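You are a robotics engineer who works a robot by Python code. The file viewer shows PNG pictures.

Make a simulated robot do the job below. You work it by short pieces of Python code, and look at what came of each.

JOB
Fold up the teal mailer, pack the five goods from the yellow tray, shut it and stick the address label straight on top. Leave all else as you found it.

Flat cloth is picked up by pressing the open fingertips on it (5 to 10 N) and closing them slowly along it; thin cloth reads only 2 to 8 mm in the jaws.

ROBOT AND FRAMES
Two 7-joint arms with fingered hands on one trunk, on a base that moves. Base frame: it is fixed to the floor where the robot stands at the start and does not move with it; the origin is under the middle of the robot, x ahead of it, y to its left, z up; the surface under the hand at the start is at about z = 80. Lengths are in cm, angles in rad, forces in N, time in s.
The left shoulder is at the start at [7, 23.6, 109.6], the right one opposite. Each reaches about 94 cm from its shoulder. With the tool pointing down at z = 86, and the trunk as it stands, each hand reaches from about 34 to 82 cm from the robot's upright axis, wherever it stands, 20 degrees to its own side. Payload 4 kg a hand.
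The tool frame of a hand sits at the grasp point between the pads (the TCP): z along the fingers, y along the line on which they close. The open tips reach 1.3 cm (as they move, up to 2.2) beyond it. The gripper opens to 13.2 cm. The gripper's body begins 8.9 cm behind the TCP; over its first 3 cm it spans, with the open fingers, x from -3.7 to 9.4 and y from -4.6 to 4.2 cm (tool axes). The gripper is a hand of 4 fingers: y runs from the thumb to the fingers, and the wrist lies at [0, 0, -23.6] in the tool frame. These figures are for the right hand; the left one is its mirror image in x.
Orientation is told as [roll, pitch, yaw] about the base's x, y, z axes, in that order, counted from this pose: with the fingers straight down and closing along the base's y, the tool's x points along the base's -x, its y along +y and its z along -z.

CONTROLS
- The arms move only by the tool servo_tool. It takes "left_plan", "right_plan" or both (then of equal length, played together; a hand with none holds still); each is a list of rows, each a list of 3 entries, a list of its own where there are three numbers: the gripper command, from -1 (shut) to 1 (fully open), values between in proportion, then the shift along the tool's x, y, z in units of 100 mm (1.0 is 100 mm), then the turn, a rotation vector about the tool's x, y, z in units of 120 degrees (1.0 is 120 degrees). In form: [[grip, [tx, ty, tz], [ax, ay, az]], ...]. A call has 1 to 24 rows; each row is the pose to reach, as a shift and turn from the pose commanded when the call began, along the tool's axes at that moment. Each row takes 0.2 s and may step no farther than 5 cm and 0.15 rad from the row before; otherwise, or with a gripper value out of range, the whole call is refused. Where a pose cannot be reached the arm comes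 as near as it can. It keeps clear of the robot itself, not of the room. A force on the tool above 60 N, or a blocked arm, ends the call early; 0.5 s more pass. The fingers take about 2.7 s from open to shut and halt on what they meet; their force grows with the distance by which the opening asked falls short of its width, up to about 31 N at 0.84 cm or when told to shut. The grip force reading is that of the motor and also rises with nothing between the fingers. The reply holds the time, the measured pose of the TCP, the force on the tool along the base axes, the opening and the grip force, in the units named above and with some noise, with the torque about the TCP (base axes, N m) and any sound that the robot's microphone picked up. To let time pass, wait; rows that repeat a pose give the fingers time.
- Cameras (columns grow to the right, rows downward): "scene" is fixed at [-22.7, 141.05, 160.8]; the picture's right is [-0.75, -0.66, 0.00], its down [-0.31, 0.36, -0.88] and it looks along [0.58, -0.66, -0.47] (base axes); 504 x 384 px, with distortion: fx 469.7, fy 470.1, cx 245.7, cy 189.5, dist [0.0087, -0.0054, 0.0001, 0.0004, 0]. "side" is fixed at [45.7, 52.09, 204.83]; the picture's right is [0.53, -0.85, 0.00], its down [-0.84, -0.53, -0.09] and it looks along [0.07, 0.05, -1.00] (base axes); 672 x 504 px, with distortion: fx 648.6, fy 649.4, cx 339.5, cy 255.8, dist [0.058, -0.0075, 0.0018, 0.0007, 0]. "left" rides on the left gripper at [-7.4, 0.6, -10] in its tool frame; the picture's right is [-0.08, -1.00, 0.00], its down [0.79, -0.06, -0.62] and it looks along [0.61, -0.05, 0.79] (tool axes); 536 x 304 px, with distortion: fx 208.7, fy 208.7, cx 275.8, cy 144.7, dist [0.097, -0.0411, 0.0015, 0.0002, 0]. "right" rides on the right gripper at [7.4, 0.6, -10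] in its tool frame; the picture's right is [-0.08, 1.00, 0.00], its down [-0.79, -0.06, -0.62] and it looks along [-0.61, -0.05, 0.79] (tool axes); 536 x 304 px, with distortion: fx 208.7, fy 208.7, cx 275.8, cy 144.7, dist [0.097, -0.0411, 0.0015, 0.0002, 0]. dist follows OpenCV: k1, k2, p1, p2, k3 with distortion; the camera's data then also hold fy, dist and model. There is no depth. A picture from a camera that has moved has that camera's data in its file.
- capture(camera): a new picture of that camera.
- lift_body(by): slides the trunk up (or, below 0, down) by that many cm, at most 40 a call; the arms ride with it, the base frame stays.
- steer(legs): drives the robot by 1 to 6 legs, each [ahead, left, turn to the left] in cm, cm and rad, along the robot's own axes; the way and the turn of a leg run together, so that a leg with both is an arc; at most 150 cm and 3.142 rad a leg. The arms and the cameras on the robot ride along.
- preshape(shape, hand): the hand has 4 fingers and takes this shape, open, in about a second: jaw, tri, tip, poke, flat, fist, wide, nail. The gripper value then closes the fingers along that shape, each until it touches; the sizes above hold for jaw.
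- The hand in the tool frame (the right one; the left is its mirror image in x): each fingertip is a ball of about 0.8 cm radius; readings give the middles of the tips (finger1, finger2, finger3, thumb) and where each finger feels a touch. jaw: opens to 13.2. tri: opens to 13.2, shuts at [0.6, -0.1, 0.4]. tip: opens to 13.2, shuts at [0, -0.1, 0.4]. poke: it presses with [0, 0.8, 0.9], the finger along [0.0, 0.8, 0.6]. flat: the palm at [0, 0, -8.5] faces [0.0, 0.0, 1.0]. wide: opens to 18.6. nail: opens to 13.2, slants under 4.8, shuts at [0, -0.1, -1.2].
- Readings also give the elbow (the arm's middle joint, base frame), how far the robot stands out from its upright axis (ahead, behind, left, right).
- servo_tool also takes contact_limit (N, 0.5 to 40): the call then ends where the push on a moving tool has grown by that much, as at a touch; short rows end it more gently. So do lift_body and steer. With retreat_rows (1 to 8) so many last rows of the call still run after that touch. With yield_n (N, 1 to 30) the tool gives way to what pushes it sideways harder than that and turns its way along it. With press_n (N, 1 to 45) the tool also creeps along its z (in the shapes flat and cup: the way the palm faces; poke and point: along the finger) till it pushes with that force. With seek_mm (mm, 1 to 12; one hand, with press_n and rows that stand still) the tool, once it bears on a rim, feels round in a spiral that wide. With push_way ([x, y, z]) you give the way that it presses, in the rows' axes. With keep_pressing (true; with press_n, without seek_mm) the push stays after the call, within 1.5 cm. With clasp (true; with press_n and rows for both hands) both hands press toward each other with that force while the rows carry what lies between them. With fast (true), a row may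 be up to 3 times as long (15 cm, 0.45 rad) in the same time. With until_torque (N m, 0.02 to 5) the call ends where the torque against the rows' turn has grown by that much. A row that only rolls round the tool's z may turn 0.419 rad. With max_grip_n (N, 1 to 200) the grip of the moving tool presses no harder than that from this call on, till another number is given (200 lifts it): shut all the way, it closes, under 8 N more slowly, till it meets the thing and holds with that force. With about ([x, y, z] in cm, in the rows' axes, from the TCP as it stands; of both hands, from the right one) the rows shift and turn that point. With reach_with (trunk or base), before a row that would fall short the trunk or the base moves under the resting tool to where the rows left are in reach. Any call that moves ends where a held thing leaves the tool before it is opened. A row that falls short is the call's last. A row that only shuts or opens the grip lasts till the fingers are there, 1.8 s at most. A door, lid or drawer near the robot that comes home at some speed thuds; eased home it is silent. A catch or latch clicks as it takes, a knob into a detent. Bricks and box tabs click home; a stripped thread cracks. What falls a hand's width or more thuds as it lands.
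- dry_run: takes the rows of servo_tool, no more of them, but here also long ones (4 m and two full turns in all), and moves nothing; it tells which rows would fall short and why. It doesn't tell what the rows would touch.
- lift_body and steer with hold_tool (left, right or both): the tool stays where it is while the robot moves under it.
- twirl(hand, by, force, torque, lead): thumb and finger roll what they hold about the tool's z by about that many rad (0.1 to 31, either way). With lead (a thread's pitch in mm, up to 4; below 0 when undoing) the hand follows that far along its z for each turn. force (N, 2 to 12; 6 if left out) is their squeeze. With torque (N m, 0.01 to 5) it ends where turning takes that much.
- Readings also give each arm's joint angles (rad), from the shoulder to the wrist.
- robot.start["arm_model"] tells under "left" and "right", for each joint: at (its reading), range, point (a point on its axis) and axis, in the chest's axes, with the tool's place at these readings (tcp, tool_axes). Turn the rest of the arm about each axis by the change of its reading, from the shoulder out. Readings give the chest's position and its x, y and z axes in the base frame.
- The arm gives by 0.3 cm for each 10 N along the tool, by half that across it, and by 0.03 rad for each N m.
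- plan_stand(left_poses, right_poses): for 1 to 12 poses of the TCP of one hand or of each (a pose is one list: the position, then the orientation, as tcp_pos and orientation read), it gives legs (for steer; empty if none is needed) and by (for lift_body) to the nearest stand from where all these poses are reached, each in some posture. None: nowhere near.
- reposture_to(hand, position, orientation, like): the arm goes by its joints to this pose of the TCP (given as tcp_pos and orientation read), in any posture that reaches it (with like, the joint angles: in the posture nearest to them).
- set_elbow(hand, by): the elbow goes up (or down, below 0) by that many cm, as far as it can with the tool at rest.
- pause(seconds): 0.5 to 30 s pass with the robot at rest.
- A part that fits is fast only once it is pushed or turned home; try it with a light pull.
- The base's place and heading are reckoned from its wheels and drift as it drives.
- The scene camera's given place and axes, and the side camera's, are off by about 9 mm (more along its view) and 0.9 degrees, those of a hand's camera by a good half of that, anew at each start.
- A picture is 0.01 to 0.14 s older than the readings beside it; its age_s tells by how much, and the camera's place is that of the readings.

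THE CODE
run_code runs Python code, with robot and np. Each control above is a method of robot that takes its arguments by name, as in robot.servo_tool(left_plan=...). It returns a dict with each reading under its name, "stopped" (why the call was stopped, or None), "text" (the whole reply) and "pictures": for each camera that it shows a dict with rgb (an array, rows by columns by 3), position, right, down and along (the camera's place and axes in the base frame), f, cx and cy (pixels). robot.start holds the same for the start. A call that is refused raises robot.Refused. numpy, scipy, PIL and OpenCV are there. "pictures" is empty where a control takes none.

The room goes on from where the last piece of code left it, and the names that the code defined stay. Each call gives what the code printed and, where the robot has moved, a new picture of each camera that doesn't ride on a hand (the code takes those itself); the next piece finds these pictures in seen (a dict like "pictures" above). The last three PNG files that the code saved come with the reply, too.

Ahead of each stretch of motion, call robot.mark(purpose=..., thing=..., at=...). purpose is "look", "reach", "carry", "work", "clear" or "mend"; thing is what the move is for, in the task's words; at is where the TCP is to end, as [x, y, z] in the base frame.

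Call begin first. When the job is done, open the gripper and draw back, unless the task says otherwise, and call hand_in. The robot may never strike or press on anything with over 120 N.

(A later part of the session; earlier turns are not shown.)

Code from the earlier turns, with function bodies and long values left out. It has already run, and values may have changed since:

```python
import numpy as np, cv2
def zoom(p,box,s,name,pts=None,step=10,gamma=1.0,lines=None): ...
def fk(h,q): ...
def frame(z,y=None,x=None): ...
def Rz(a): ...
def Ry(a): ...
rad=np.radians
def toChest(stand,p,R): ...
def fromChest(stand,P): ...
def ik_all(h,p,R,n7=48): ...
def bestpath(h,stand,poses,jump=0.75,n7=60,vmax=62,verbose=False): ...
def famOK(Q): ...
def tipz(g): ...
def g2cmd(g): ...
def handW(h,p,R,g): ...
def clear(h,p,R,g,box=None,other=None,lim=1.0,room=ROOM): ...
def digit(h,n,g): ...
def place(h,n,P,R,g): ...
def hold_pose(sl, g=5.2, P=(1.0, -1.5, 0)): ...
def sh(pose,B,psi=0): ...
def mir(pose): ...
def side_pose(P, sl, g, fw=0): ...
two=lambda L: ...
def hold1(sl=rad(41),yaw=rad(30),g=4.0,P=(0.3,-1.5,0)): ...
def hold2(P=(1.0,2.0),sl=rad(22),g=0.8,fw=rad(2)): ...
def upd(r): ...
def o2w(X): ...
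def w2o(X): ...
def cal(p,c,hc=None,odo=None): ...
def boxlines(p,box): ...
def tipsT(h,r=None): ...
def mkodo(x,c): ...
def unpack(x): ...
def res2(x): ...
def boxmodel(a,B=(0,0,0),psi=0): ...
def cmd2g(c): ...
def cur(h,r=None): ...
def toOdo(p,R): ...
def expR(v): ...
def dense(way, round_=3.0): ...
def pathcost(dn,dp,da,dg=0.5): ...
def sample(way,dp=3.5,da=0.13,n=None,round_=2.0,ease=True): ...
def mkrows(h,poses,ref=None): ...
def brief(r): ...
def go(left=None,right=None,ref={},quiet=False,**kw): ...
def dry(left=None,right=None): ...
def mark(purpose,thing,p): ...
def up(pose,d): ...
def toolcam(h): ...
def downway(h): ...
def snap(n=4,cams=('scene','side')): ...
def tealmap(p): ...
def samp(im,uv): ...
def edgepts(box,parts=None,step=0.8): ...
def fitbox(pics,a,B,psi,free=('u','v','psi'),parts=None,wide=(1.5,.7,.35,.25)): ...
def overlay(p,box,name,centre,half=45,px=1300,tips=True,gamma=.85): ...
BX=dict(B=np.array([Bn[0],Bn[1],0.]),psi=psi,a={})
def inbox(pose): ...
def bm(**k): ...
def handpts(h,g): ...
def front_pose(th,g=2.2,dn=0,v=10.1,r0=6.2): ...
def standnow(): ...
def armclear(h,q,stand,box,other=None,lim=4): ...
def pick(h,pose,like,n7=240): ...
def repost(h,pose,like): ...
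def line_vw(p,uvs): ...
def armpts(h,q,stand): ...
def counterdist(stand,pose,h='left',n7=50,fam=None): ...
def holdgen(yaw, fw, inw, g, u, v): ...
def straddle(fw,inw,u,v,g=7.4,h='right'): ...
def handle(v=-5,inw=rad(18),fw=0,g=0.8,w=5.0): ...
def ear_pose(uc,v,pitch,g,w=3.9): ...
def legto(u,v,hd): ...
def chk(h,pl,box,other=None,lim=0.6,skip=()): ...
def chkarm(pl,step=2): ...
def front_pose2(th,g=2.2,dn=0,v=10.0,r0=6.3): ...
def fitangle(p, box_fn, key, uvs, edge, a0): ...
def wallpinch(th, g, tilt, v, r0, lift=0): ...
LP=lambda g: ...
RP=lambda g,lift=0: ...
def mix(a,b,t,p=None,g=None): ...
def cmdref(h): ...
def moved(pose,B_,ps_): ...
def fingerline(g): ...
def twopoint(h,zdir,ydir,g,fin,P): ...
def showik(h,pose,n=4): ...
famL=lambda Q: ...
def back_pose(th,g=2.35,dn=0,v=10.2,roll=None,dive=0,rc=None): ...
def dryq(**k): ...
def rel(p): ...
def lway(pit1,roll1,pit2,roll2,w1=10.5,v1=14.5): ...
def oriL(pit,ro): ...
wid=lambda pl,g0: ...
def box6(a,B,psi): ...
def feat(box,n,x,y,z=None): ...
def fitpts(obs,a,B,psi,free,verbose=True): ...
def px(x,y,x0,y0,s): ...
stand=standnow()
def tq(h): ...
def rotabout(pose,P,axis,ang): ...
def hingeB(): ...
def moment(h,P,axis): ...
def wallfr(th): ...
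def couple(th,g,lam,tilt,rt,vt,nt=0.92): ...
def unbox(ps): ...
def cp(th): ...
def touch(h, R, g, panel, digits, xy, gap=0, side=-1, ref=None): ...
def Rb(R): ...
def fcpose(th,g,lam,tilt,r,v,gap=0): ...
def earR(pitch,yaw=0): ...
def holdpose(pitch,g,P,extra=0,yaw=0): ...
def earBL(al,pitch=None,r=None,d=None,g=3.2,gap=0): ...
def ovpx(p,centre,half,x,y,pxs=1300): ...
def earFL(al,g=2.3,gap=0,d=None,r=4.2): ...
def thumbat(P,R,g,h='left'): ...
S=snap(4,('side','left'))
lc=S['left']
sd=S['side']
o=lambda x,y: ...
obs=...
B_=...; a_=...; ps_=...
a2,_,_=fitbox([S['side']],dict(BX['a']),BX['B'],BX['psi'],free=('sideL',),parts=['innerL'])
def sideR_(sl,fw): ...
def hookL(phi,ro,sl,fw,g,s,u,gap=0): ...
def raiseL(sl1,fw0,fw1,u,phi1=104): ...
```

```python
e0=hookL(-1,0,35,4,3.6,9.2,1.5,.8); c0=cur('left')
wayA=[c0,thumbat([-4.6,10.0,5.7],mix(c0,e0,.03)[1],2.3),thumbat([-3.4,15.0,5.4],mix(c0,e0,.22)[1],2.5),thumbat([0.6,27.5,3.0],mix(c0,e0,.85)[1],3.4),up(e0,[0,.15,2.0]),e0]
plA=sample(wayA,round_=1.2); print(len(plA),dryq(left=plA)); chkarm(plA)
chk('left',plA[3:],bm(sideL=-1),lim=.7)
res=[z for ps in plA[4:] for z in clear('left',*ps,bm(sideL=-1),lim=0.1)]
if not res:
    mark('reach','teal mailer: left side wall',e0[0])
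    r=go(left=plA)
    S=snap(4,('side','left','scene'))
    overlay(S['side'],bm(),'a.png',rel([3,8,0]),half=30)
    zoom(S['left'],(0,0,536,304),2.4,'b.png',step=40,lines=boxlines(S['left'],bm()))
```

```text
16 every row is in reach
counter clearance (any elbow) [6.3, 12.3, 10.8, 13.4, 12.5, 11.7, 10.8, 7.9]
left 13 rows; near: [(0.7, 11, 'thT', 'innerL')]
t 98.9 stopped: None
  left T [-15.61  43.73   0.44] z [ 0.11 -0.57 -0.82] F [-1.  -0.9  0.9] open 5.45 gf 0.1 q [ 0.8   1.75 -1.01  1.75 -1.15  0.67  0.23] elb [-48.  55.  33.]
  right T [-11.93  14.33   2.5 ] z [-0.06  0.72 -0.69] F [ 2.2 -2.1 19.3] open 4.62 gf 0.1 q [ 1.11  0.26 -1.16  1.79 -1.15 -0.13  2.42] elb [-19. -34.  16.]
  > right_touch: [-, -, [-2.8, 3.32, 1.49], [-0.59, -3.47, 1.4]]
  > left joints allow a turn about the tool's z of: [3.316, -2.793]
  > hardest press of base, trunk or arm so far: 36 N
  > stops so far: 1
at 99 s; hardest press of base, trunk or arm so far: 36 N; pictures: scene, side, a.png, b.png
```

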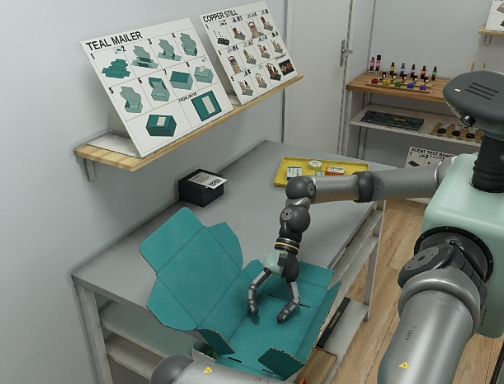

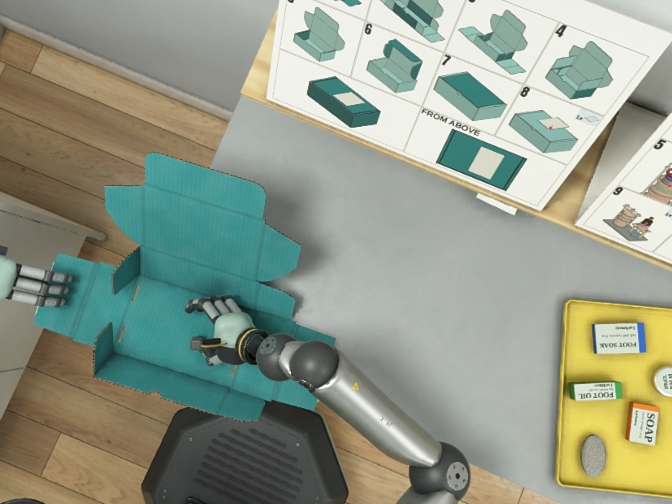

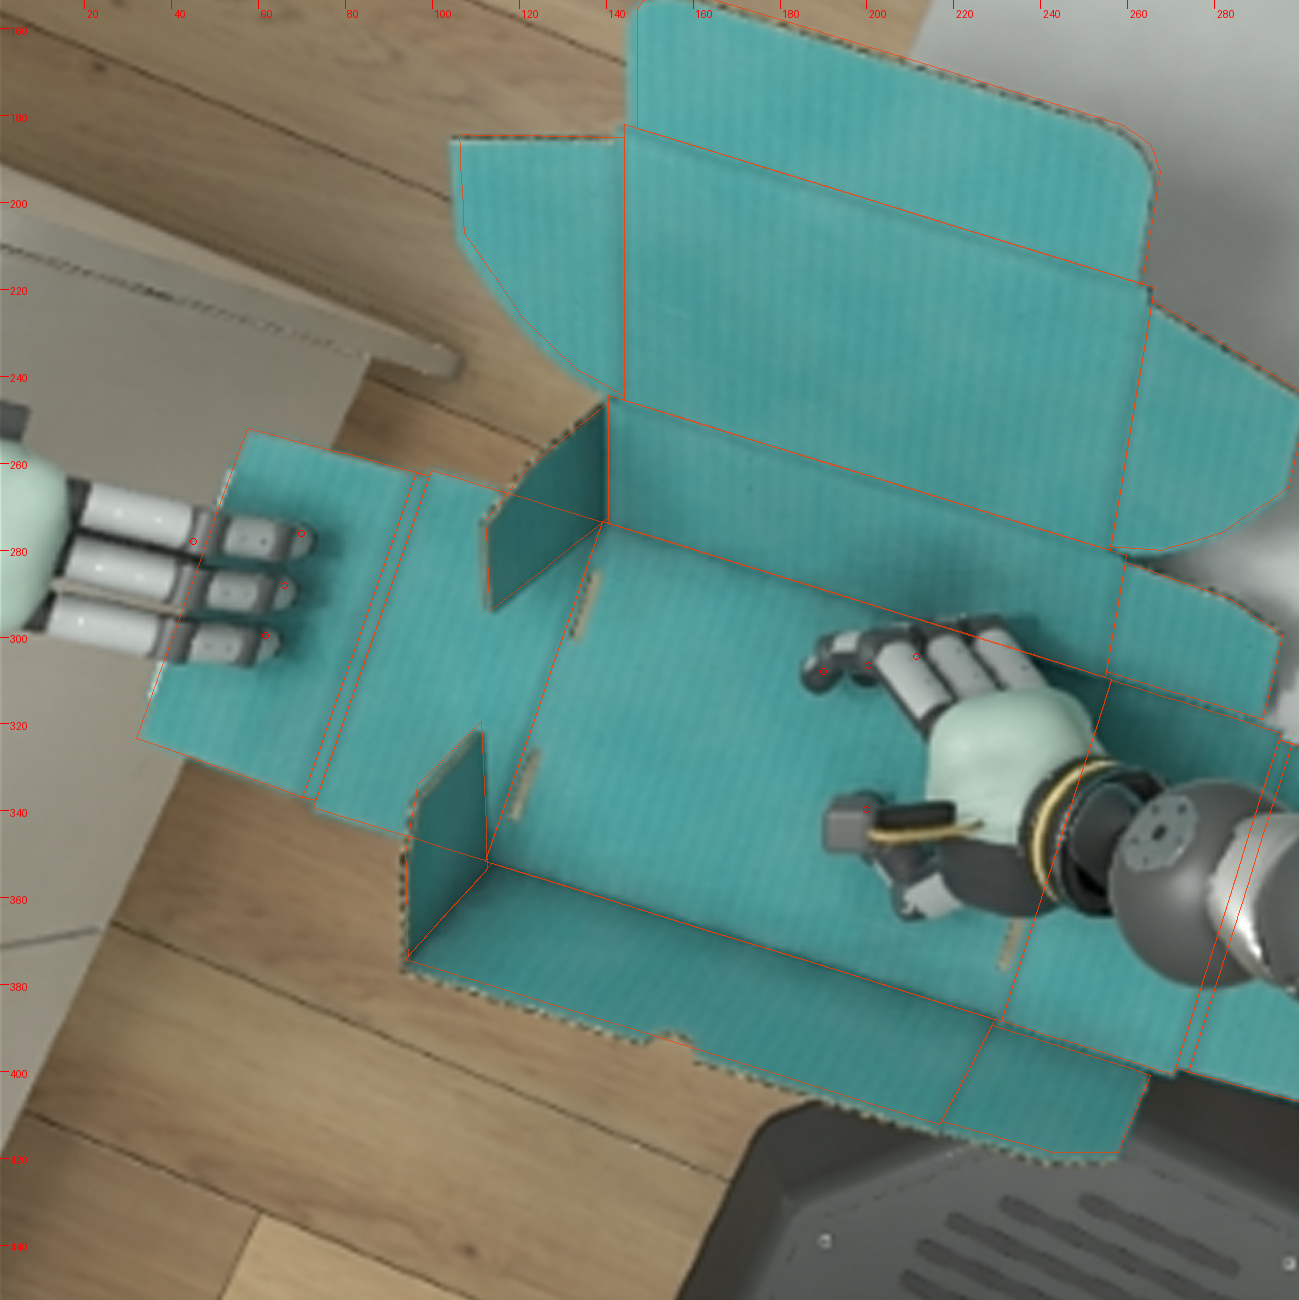

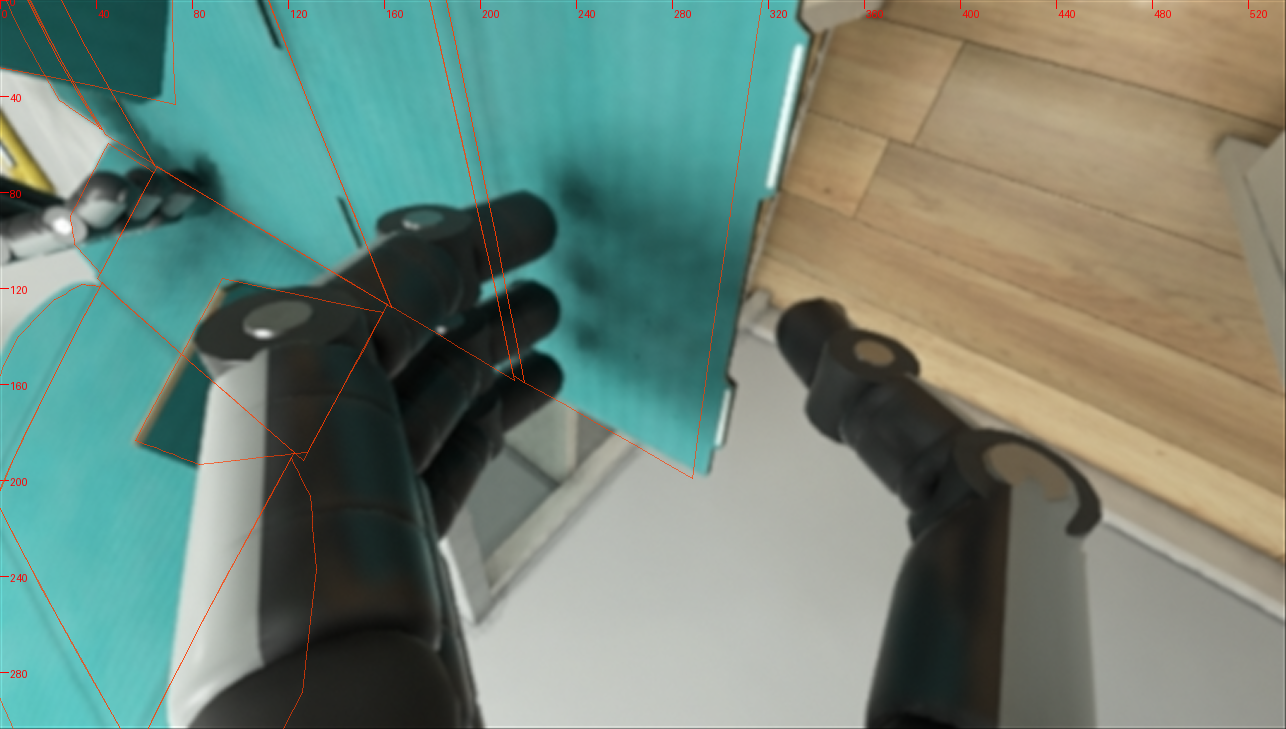

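```python
BX['a']={'front':60,'back':48,'lid':0,'earBL':74,'earFL':80}
rs=raiseL(50,4,-8,1.5,phi1=105)
pl=[hookL(-1,0,35,4,3.45,7.7,1.5,.75),hookL(-1,0,35,4,3.3,6.4,1.5,.2)]+[p[0] for p in rs[1:]]
print(dryq(left=pl)); chkarm(pl)
mark('work','teal mailer: raise the left side wall',pl[-1][0])
r=go(left=pl); print(tq('left'))
S=snap(4,('side','left','scene'))
b=bm(sideL=105,rollL=13,earBL=100,earFL=100)
overlay(S['side'],b,'a.png',rel([0,8,5]),half=24)
zoom(S['left'],(0,0,536,304),2.4,'b.png',step=40,lines=boxlines(S['left'],b))
overlay(S['scene'],b,'c.png',rel([0,8,5]),half=24)
```

```text
every row is in reach
counter clearance (any elbow) [7.5, 12.5, 17.3, 19.4, 17.2]
t 101.4 stopped: None
  left T [-13.26  23.75  15.72] z [-0.03 -0.77 -0.64] F [ 1.4  1.8 -0.6] open 2.69 gf 0.1 q [ 0.02  1.69  0.13  2.05 -1.03  0.9   1.02] elb [-43.  55.  35.]
  right T [-11.91  14.35   2.52] z [-0.06  0.72 -0.69] F [ 1.5 -2.5 19.3] open 4.61 gf 0.0 q [ 1.11  0.26 -1.16  1.79 -1.14 -0.14  2.41] elb [-19. -34.  16.]
  > left_touch: [-, -, -, [0.62, -2.06, 1.28]]
  > right_touch: [-, -, [-2.85, 3.01, 1.53], [-0.59, -3.44, 1.39]]
  > left joints allow a turn about the tool's z of: [4.363, -1.92]
  > hardest press of base, trunk or arm so far: 36 N
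  > stops so far: 1
[ 0.02  -0.003 -0.04 ]
at 101 s; hardest press of base, trunk or arm so far: 36 N; pictures: scene, side, a.png, b.png, c.png
```

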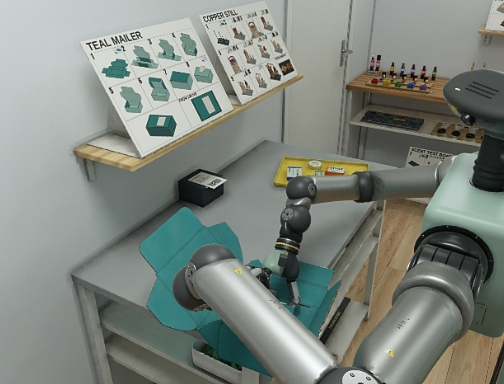

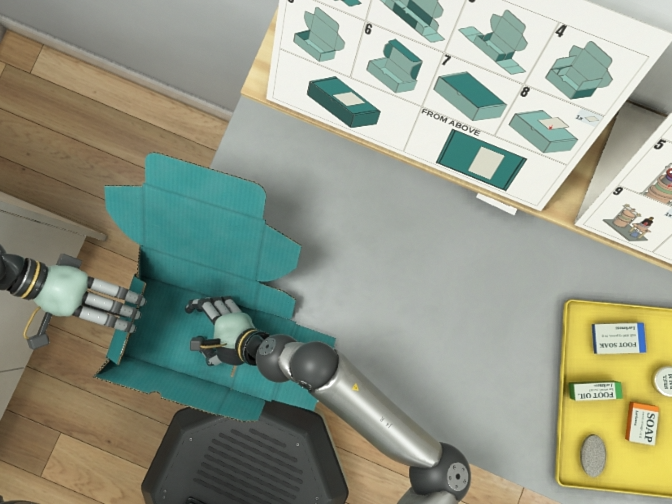

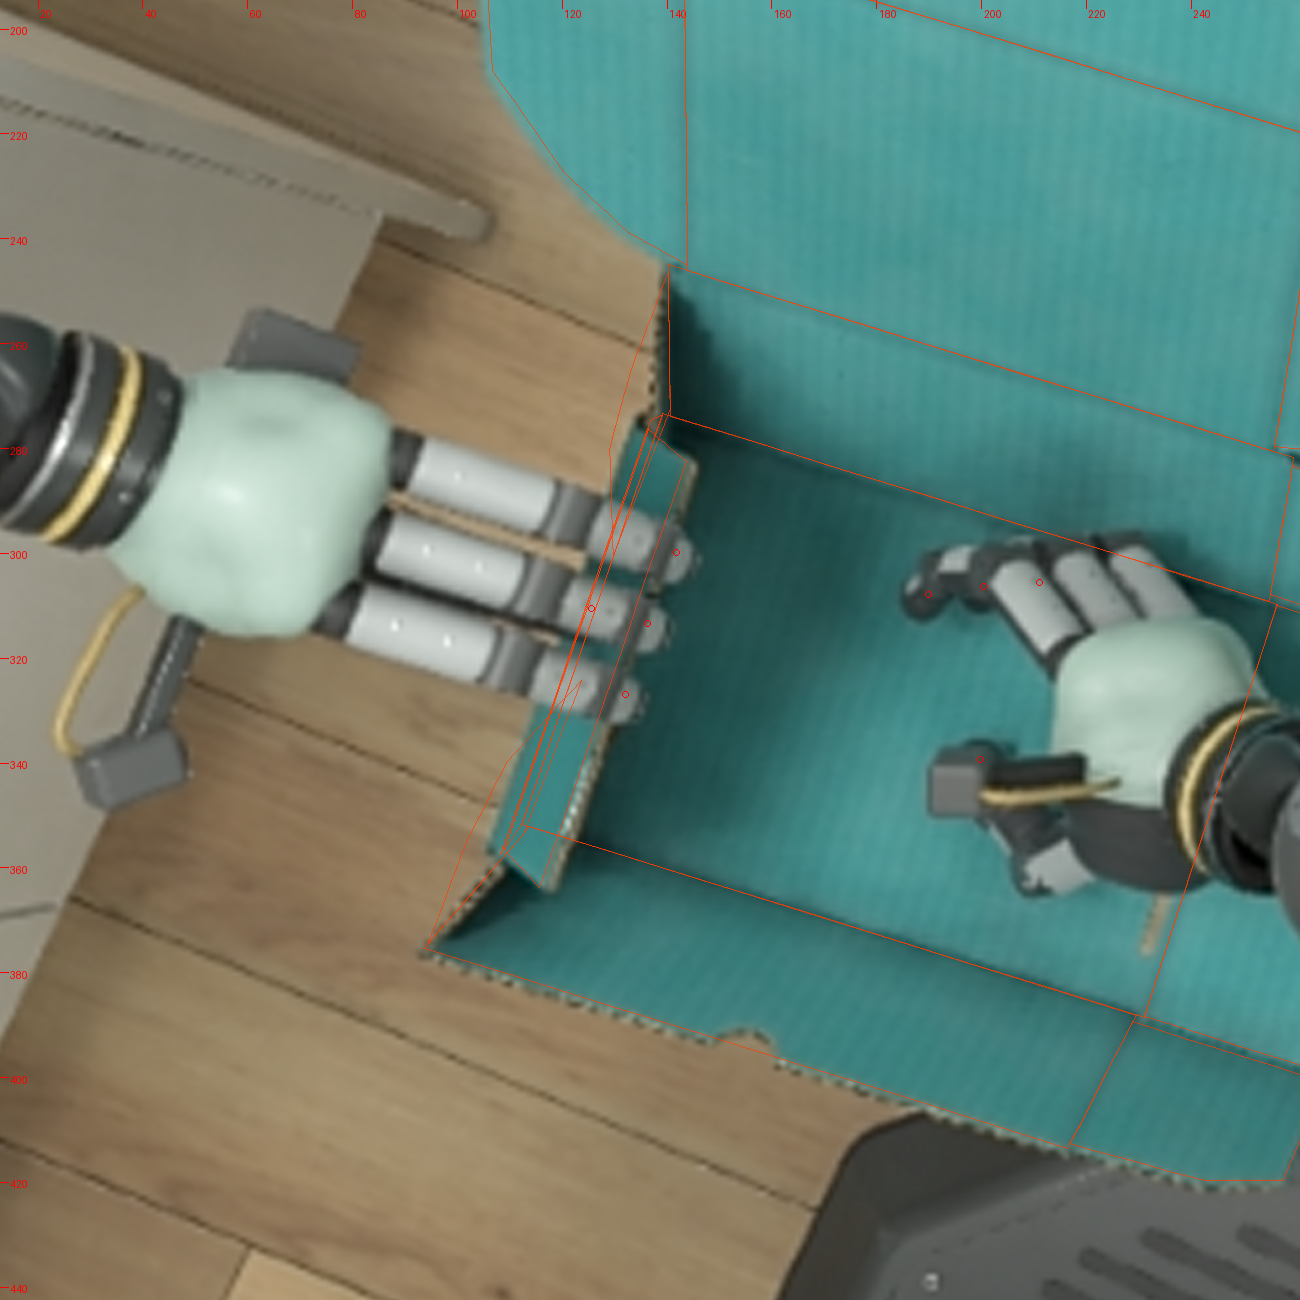

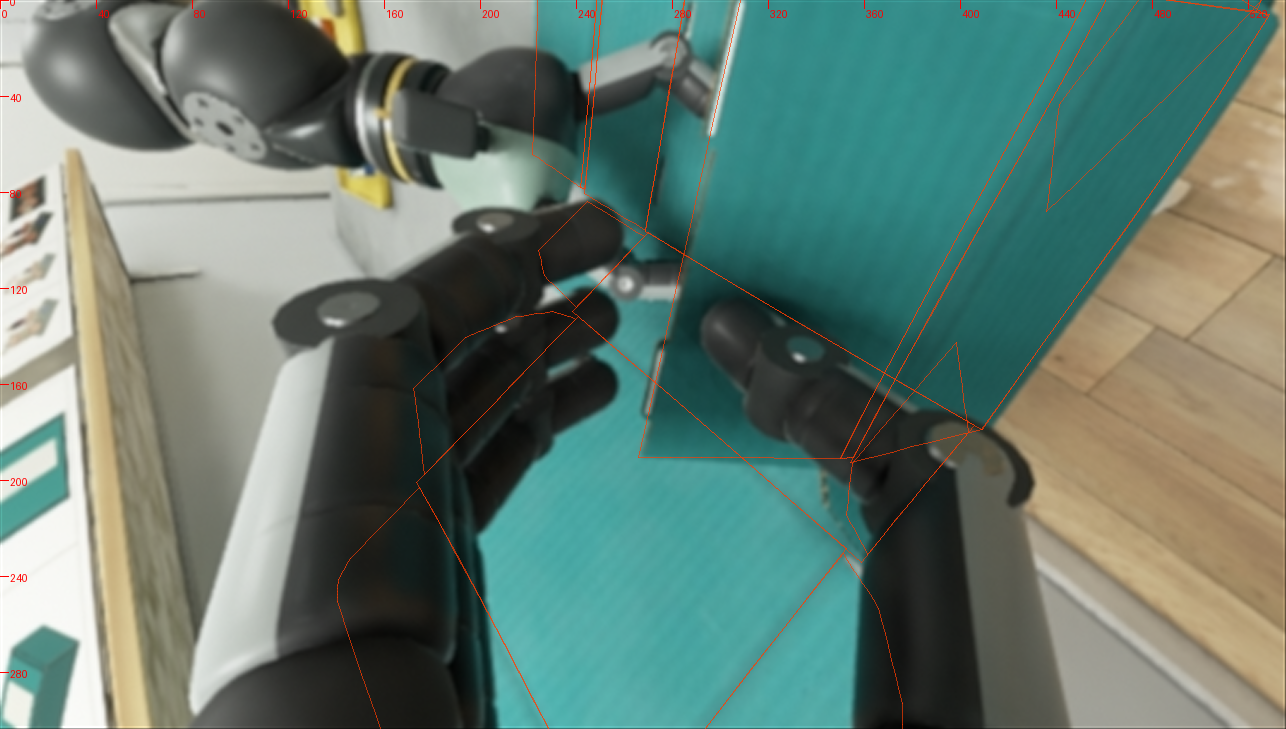

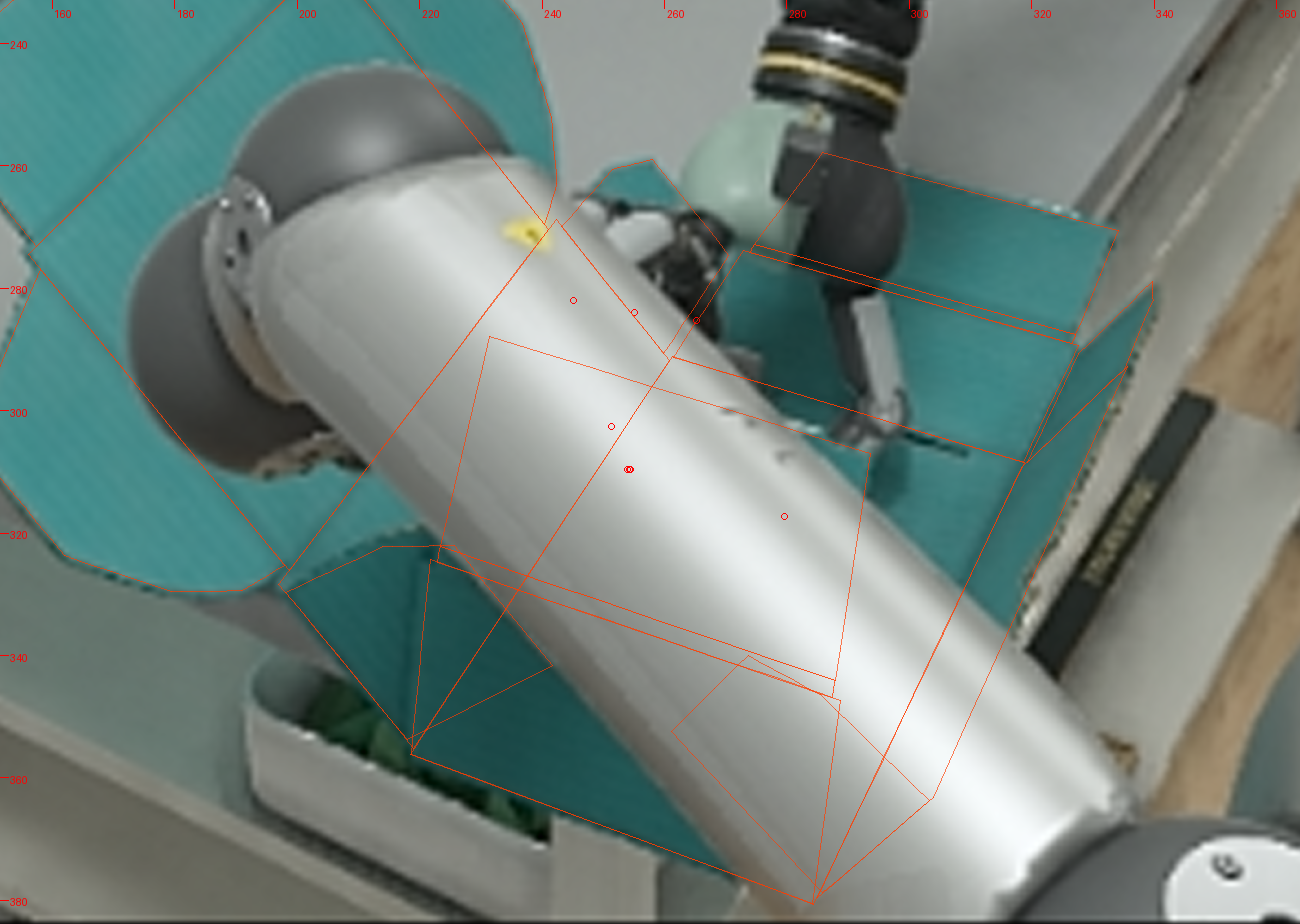

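```python
BX['a']={'front':60,'back':48,'lid':0,'earBL':105,'earFL':105,'sideL':104,'rollL':15}
Bt=np.array([-11.6,-1.5,0]); pst=rad(-3)
Lk=cur('left'); Rk=cmdref('right'); cR=cur('right')
# lighter press, a little more on the finger
Rl=rotabout(up((Rk[0]*.35+cR[0]*.65,cR[1],3.1),.13),rel([2.5,-3.5,1]),Rb(np.eye(3))[:,1],rad(.6))
def slide(ts): return [moved(Lk,BX['B']+(Bt-BX['B'])*t,BX['psi']+(pst-BX['psi'])*t) for t in ts],[moved(Rl,BX['B']+(Bt-BX['B'])*t,BX['psi']+(pst-BX['psi'])*t) for t in ts]
ts=[0,.05,.16,.3,.46,.62,.78,.92,1]
a,b=slide(ts); print(dryq(left=a,right=b)); print(Rk[0].round(2),Rl[0].round(2),cR[0].round(2))
a,b=slide([0,.05,.15,.25,.3])
mark('carry','teal mailer: slide it fully onto the table',b[-1][0])
r=go(left=a,right=b,ref={'right':(Rk[0],Rk[1],Rk[2])}); print(tq('right'))
S=snap(4,('side',))
B1=BX['B']+(Bt-BX['B'])*.3; ps1=BX['psi']+(pst-BX['psi'])*.3
overlay(S['side'],boxmodel(BX['a'],B1,ps1),'a.png',B1,half=34)
```

```text
every row is in reach
[-11.94  14.55   2.07] [-11.9   14.42   2.49] [-11.91  14.35   2.52]
t 103.7 stopped: None
  left T [-12.11  18.1   15.61] z [-0.05 -0.77 -0.64] F [-0.4  1.5  0.9] open 2.69 gf 0.1 q [-0.29  1.86  0.31  2.11 -0.66  0.86  1.24] elb [-40.  53.  39.]
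  right T [-11.39   8.56   2.49] z [-0.04  0.72 -0.69] F [-1.6  1.4 10.3] open 4.75 gf 0.1 q [ 1.07  0.4  -1.11  1.9  -1.17 -0.09  2.43] elb [-21. -39.  15.]
  > left_touch: [-, -, -, [0.66, -2.55, 1.44]]
  > right_touch: [-, -, [-2.84, 3.03, 1.45], [-0.59, -3.83, 1.38]]
  > left joints allow a turn about the tool's z of: [4.538, -1.745]
  > right joints allow a turn about the tool's z of: [0.698, -5.76]
  > hardest press of base, trunk or arm so far: 36 N
  > stops so far: 1
[ 0.     0.345 -0.05 ]
at 104 s; hardest press of base, trunk or arm so far: 36 N; pictures: scene, side, a.png
```

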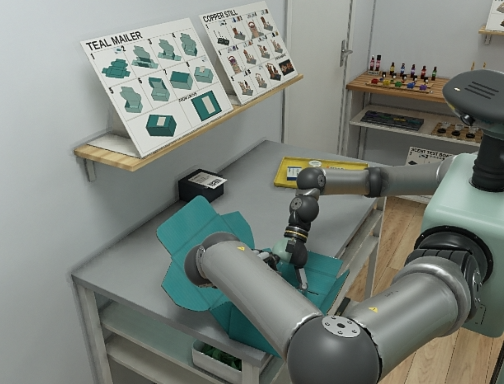

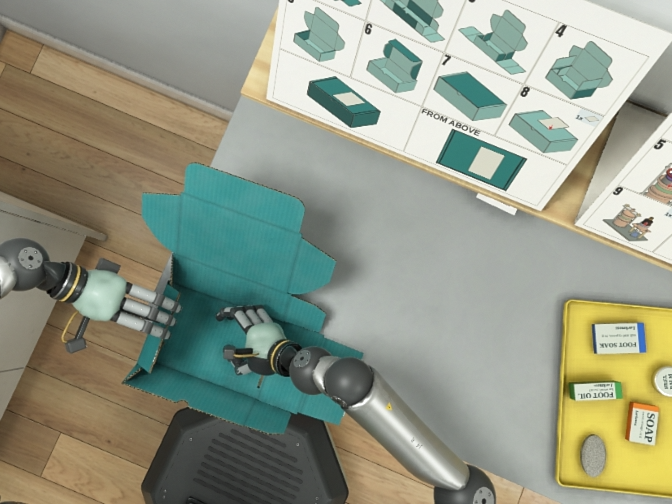

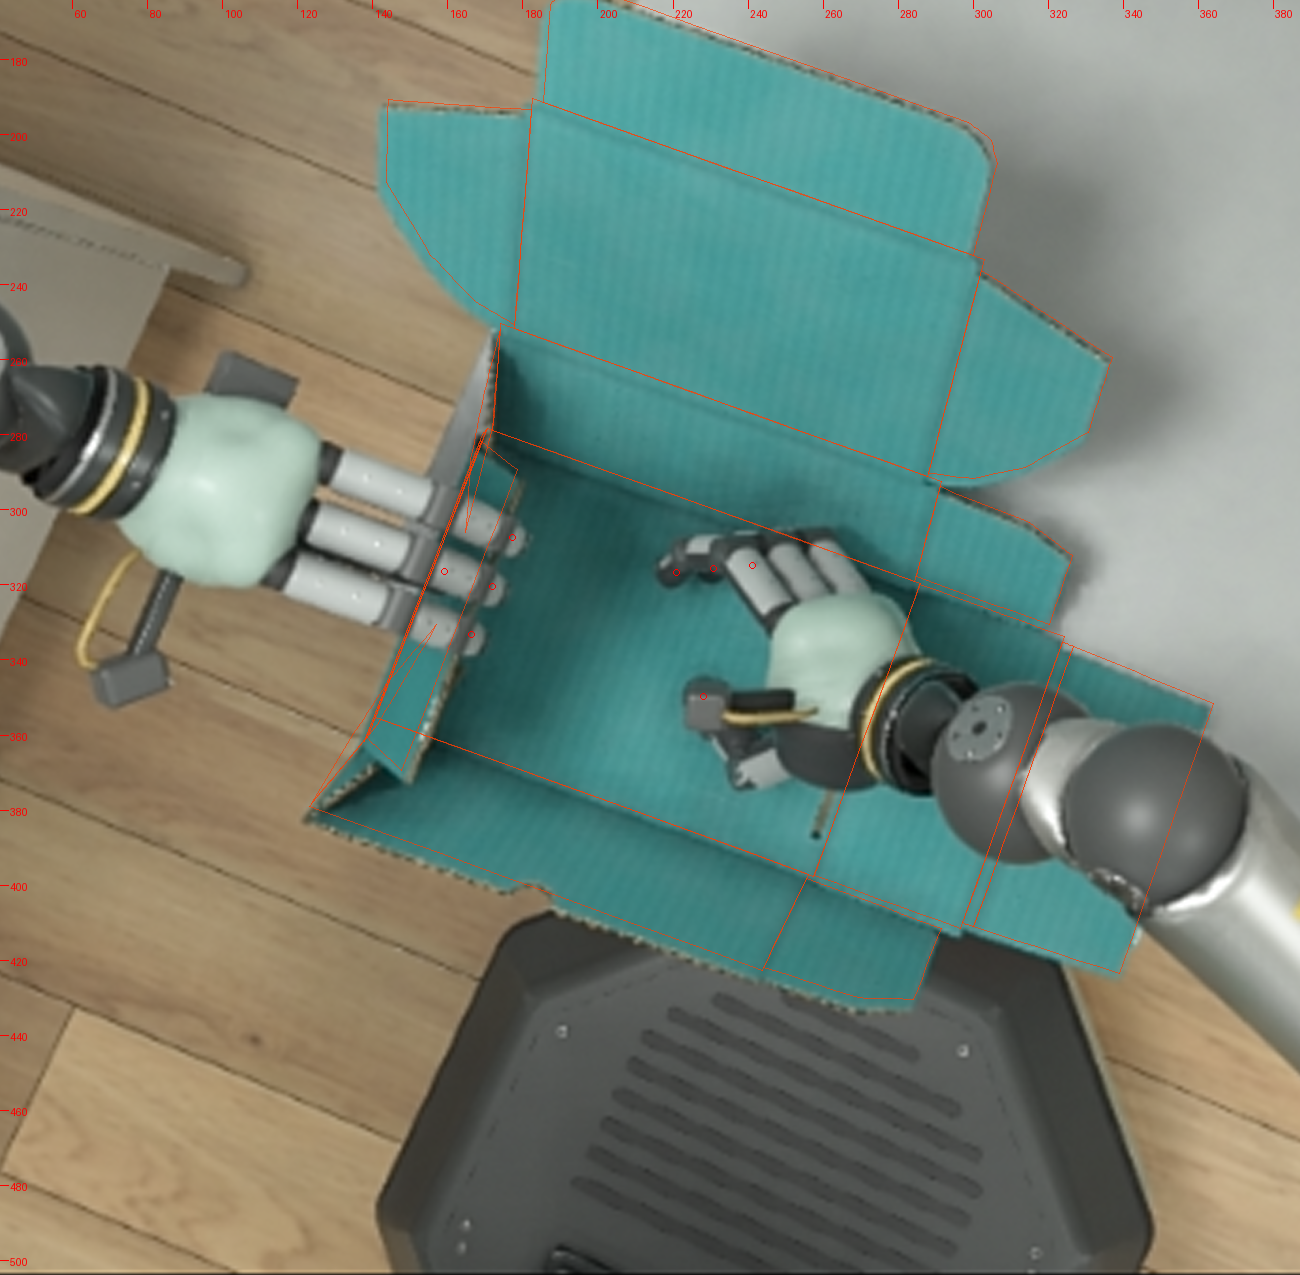

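```python
refR=b[-1]
a,b=slide([.35,.47,.62,.77,.9,.98,1])
mark('carry','teal mailer: slide it fully onto the table',b[-1][0])
r=go(left=a,right=b,ref={'right':refR}); print(tq('right')); refR=b[-1]
BX['B']=Bt.copy(); BX['psi']=pst; BX['a']['front']=56
S=snap(4,('side','scene'))
overlay(S['side'],bm(),'a.png',Bt,half=34); overlay(S['scene'],bm(),'b.png',Bt+[0,0,8],half=34)
```

```text
t 105.5 stopped: None
  left T [-9.45  4.9  15.84] z [-0.14 -0.76 -0.64] F [-0.1  0.8  1. ] open 2.62 gf 0.0 q [-0.72  2.22  0.64  2.08 -0.25  0.74  1.55] elb [-30.  46.  45.]
  right T [-9.44 -4.76  2.49] z [ 0.03  0.72 -0.69] F [ 0.4  3.3 10.5] open 4.54 gf 0.1 q [ 1.01  0.75 -1.    2.03 -1.16  0.05  2.37] elb [-27. -50.  17.]
  > left_touch: [-, -, -, [0.64, -2.69, 1.48]]
  > right_touch: [-, -, [-2.79, 3.0, 1.54], [-0.65, -3.6, 1.38]]
  > left joints allow a turn about the tool's z of: [4.712, -1.571]
  > right joints allow a turn about the tool's z of: [0.698, -5.411]
  > hardest press of base, trunk or arm so far: 36 N
  > stops so far: 1
[ 0.082  0.118 -0.02 ]
at 105 s; hardest press of base, trunk or arm so far: 36 N; pictures: scene, side, a.png, b.png
```

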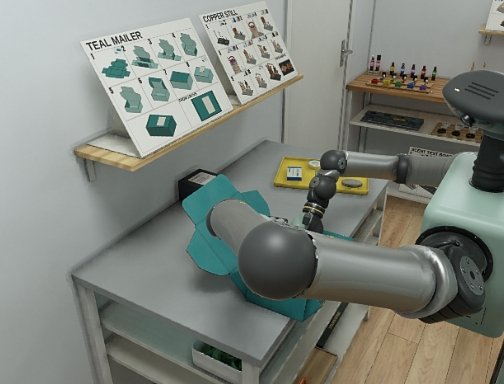

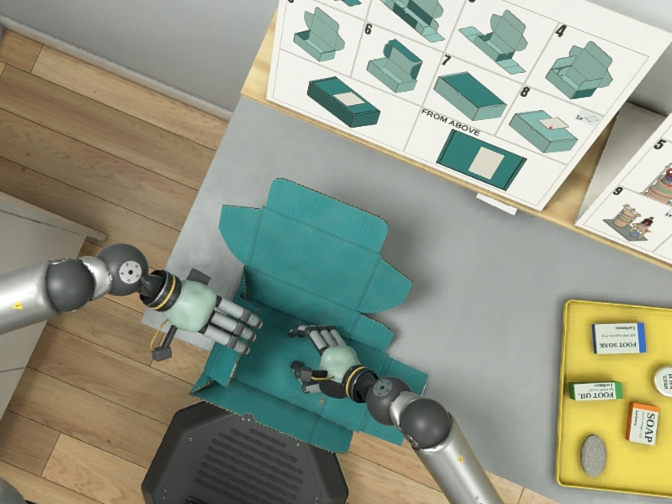

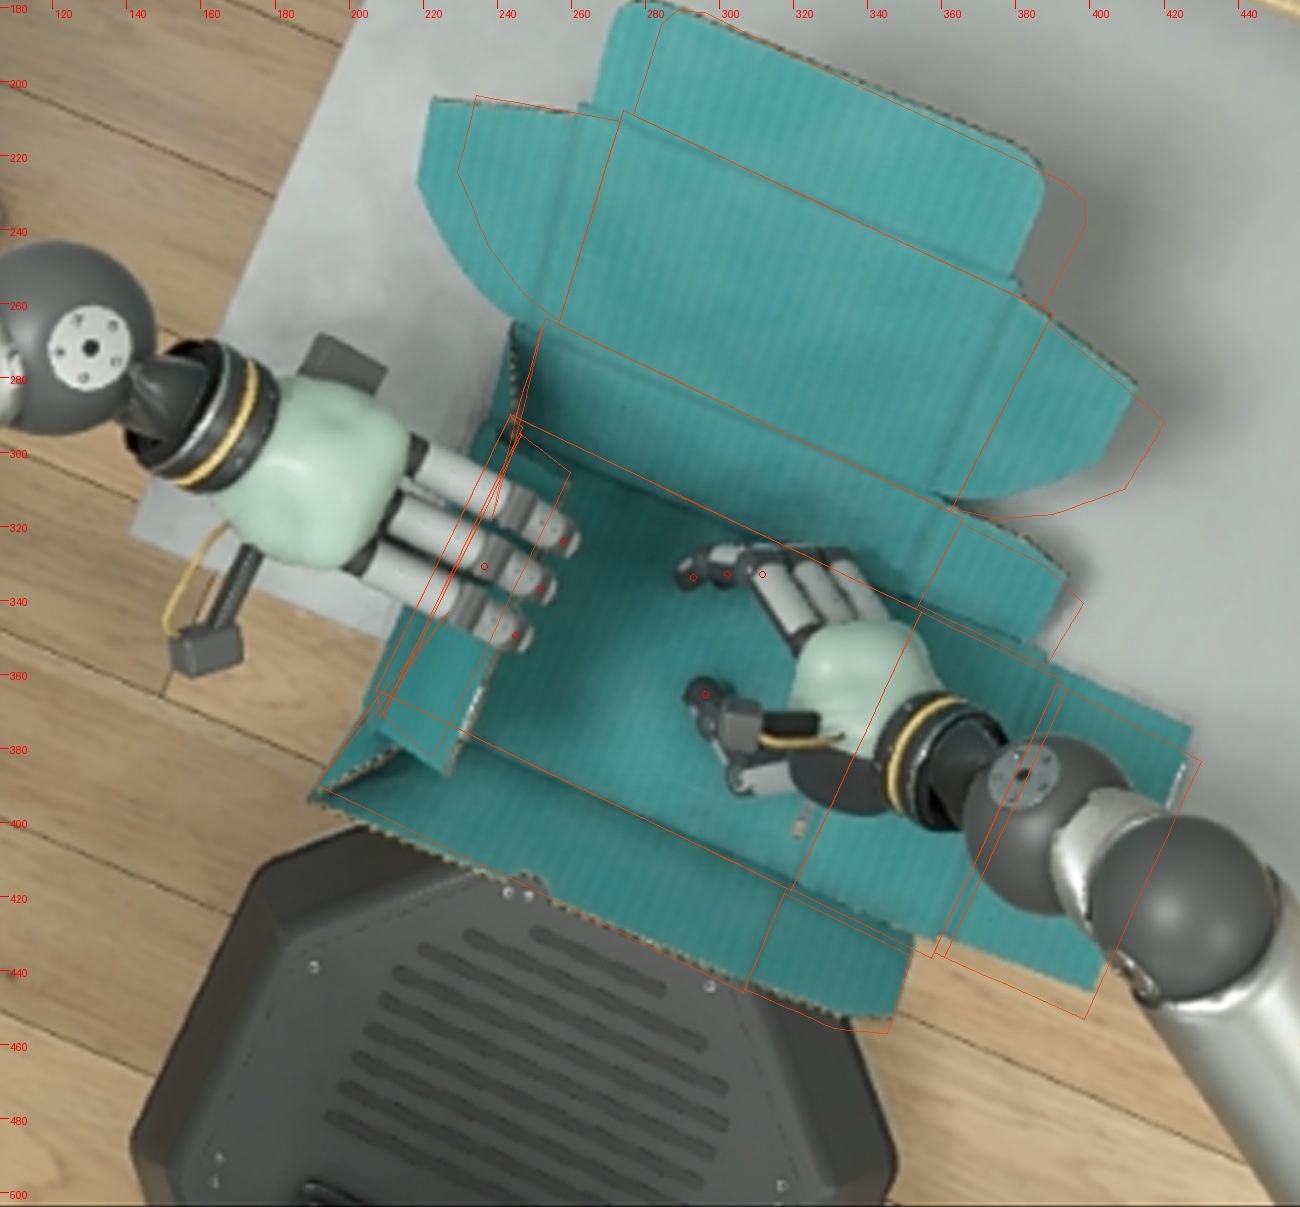

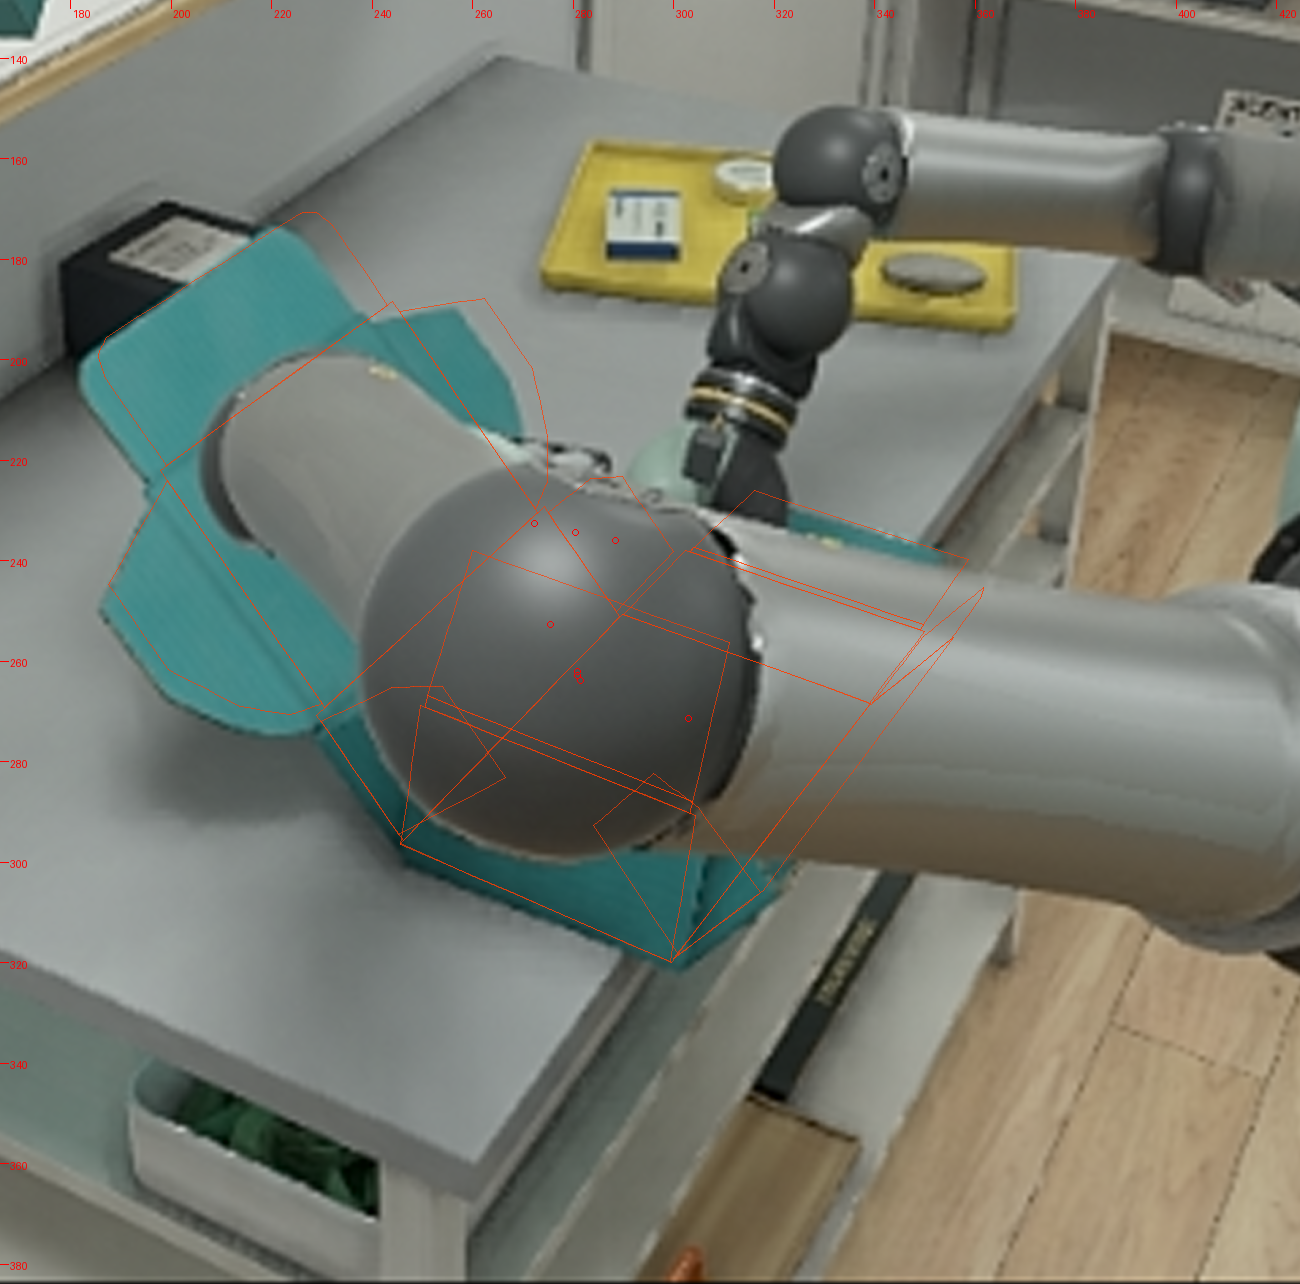

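```python
sd=S['side']; o=lambda x,y:ovpx(sd,Bt,34,x,y)
obs=[(sd,('lid',15.55,-10.75),o(933,493)),(sd,('lid',30.37,-10.75),o(1016,280)),(sd,('lid',30.37,10.75),o(581,103)),(sd,('dustL',27.3,17.56),o(432,98)),(sd,('dustR',27.3,-17.56),o(1139,386)),
(sd,('innerR',7.07,-27.88),o(1192,728)),(sd,('innerR',-7.07,-27.88),o(1093,991)),(sd,('front',-15.38,11.48,.1),o(307,801)),(sd,('earFR',-13.68,-18.7,.1),o(888,1021)),(sd,('earBR',13.68,-18.7),o(1071,576)),(sd,('earBR',8.15,-18.7),o(1033,645)),(sd,('innerL',-7.07,27.88,.1),o(450,775))]
a_,B_,ps_=fitpts(obs,dict(BX['a']),BX['B'],rad(0),['u','v','psi','back','front','lid','sideL'])
BX['B']=B_; BX['psi']=ps_; BX['a']=a_
stand=standnow()
def holdL(P,g=5.0,fw=8):
    return inbox(mir(twopoint('right',[np.sin(rad(fw)),0,-np.cos(rad(fw))],[0,1,0],g,'fc',(P[0],-P[1]))))
tests={'hold':('left',holdL((1.5,2.5))),'roll0':('left',hookL(90,10,65,0,4,5.6,0)),'roll1':('left',thumbat([0,12.8,5],sideR_(25,0),3)),'roll2':('left',thumbat([0,12.8,3],sideR_(0,0),1.2)),
'cap':('right',inbox(ear_pose(0,0,0,7)[:1]+(frame([0,np.cos(rad(20)),-np.sin(rad(20))],y=[1,0,0]),7.4))),}
tests['cap']=('right',(rel([0,-9,4]),tests['cap'][1][1],7.4))
tests['cap0']=('right',(rel([0,-18,4]),Rz(rad(-12))@tests['cap'][1][1],7.4))
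for cz in (stand[3],stand[3]+14):
    st_=(stand[0],stand[1],stand[2],cz); print('chest',cz)
    for n,(h,ps) in tests.items():
        Q=ik_all(h,*toChest(st_,*ps[:2]),100); Q=Q[(Q[:,5]>-1.3)] if len(Q) else Q
        E=np.array([fromChest(st_,fk(h,q)[2][3]) for q in Q]); 
        if len(Q):
            i=np.argsort(E[:,2]); print(' ',n,len(Q),'lowest',Q[i[0]].round(2),E[i[0]].round(0),'mid',Q[i[len(i)//3]].round(2),E[i[len(i)//3]].round(0))
        else: print(' ',n,'none')
```

```text
{'u': -11.71, 'v': -0.83, 'psi': 0.07, 'back': 46.82, 'front': 53.63, 'lid': 0.05, 'sideL': 108.98}
[[-1.1, -0.5], [1.1, 0.7], [0.2, 0.2], [0.6, -0.1], [-0.5, -0.2], [0.2, -0.0], [-0.7, 0.2], [0.0, 0.6], [1.0, -0.4], [-1.1, 0.1], [-0.1, -0.6], [0.0, -0.0]]
chest 29.700000000000003
  hold 4 lowest [ 1.92  0.39 -1.87  2.05 -1.28  0.07  1.91] [-16.  29.  40.] mid [ 2.12  0.31 -2.11  2.08 -1.03  0.15  1.97] [-18.  27.  46.]
  roll0 10 lowest [ 0.6   1.13 -0.23  2.16 -1.14  0.6   1.12] [-35.  51.  19.] mid [-0.78  1.77  0.77  2.2  -0.39  0.72  1.3 ] [-38.  54.  35.]
  roll1 6 lowest [ 1.52  1.   -1.31  2.2  -1.34  0.24  1.3 ] [-25.  47.  30.] mid [ 2.06  0.98 -1.98  2.23 -0.98  0.33  1.36] [-27.  47.  39.]
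  roll2 4 lowest [-1.07  2.53  1.13  2.16 -1.23  0.26  1.55] [-20.  37.  43.] mid [ 2.07  0.61 -2.02  2.16 -1.23  0.26  1.55] [-20.  37.  43.]
  cap 11 lowest [ 0.4   0.71 -0.33  1.96 -1.29  0.31  2.27] [-37. -49.   6.] mid [ 0.83  1.06 -1.07  2.02 -0.67  0.49  2.45] [-36. -56.  18.]
  cap0 12 lowest [ 0.12  0.75  0.06  2.04 -1.34  0.31  2.27] [-45. -51.   5.] mid [ 0.68  1.36 -1.02  2.1  -0.44  0.52  2.52] [-44. -60.  23.]
chest 43.7
  hold 6 lowest [ 1.41  0.41 -1.72  1.88 -1.39 -0.35  1.73] [-15.  30.  38.] mid [ 1.72  0.29 -2.13  1.93 -1.04 -0.17  1.85] [-14.  26.  47.]
  roll0 12 lowest [ 0.25  0.84 -0.07  2.02 -1.39  0.37  0.7 ] [-38.  46.  22.] mid [ 1.27  1.35 -1.59  2.09 -0.48  0.59  0.94] [-36.  53.  41.]
  roll1 5 lowest [ 1.12  0.98 -1.29  2.09 -1.21 -0.06  1.06] [-26.  47.  35.] mid [ 1.5   0.99 -1.78  2.11 -0.96  0.02  1.12] [-25.  47.  42.]
  roll2 4 lowest [ 1.62  0.62 -1.94  2.02 -1.25 -0.11  1.42] [-17.  37.  44.] mid [ 1.81  0.53 -2.2   2.04 -1.03 -0.03  1.48] [-16.  34.  50.]
  cap 14 lowest [ 0.28  0.6  -0.41  1.63 -1.29  0.26  1.85] [-39. -46.  16.] mid [ 0.6   0.9  -1.06  1.72 -0.73  0.5   2.09] [-36. -53.  25.]
  cap0 13 lowest [ 0.04  0.66 -0.09  1.71 -1.3   0.26  1.85] [-46. -48.  16.] mid [ 0.24  1.05 -0.69  1.8  -0.69  0.5   2.09] [-44. -56.  26.]
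at 105 s; hardest press of base, trunk or arm so far: 36 N; pictures: none, as the robot has not moved
```

```python
BX['a'].update(sideL=107,rollL=15)
c0=cur('left')
way=[c0,hookL(95,13,50,-6,2.2,5.7,1.5),hookL(80,11,48,-4,2.4,5.9,1.5),hookL(66,8,46,-2,2.7,6.3,1.5),hookL(54,6,44,0,3.0,7.4,1.5,.2),hookL(53,6,40,0,3.3,10.0,1.5,.2)]
pl=sample(way,round_=1.0); print(len(pl),dryq(left=pl)); chkarm(pl)
mark('clear','teal mailer: let the left side wall ease back',pl[-1][0])
r=go(left=pl)
S=snap(4,('side','scene','left'))
b=bm(sideL=55,rollL=7,earBL=74,earFL=80)
overlay(S['side'],b,'a.png',rel([0,8,4]),half=26); overlay(S['scene'],b,'b.png',rel([0,8,6]),half=26)
zoom(S['left'],(0,0,536,304),2.4,'c.png',step=40,lines=boxlines(S['left'],b))
```

```text
6 every row is in reach
counter clearance (any elbow) [17.2, 16.7, 21.6]
t 107.1 stopped: None
  left T [-10.3   19.69  17.18] z [ 0.   -0.65 -0.76] F [ 0.1 -0.  -0.8] open 4.86 gf 0.0 q [-0.22  2.01  0.3   2.1  -0.69  0.83  1.15] elb [-40.  51.  44.]
  right T [-9.43 -4.75  2.47] z [ 0.03  0.72 -0.7 ] F [-0.3  2.1 10.8] open 4.67 gf 0.0 q [ 1.01  0.75 -1.    2.03 -1.16  0.05  2.37] elb [-27. -49.  17.]
  > right_touch: [-, -, [-2.79, 2.87, 1.48], [-0.63, -3.62, 1.4]]
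  > left joints allow a turn about the tool's z of: [4.363, -1.92]
  > hardest press of base, trunk or arm so far: 36 N
  > stops so far: 1
at 107 s; hardest press of base, trunk or arm so far: 36 N; pictures: scene, side, a.png, b.png, c.png
```

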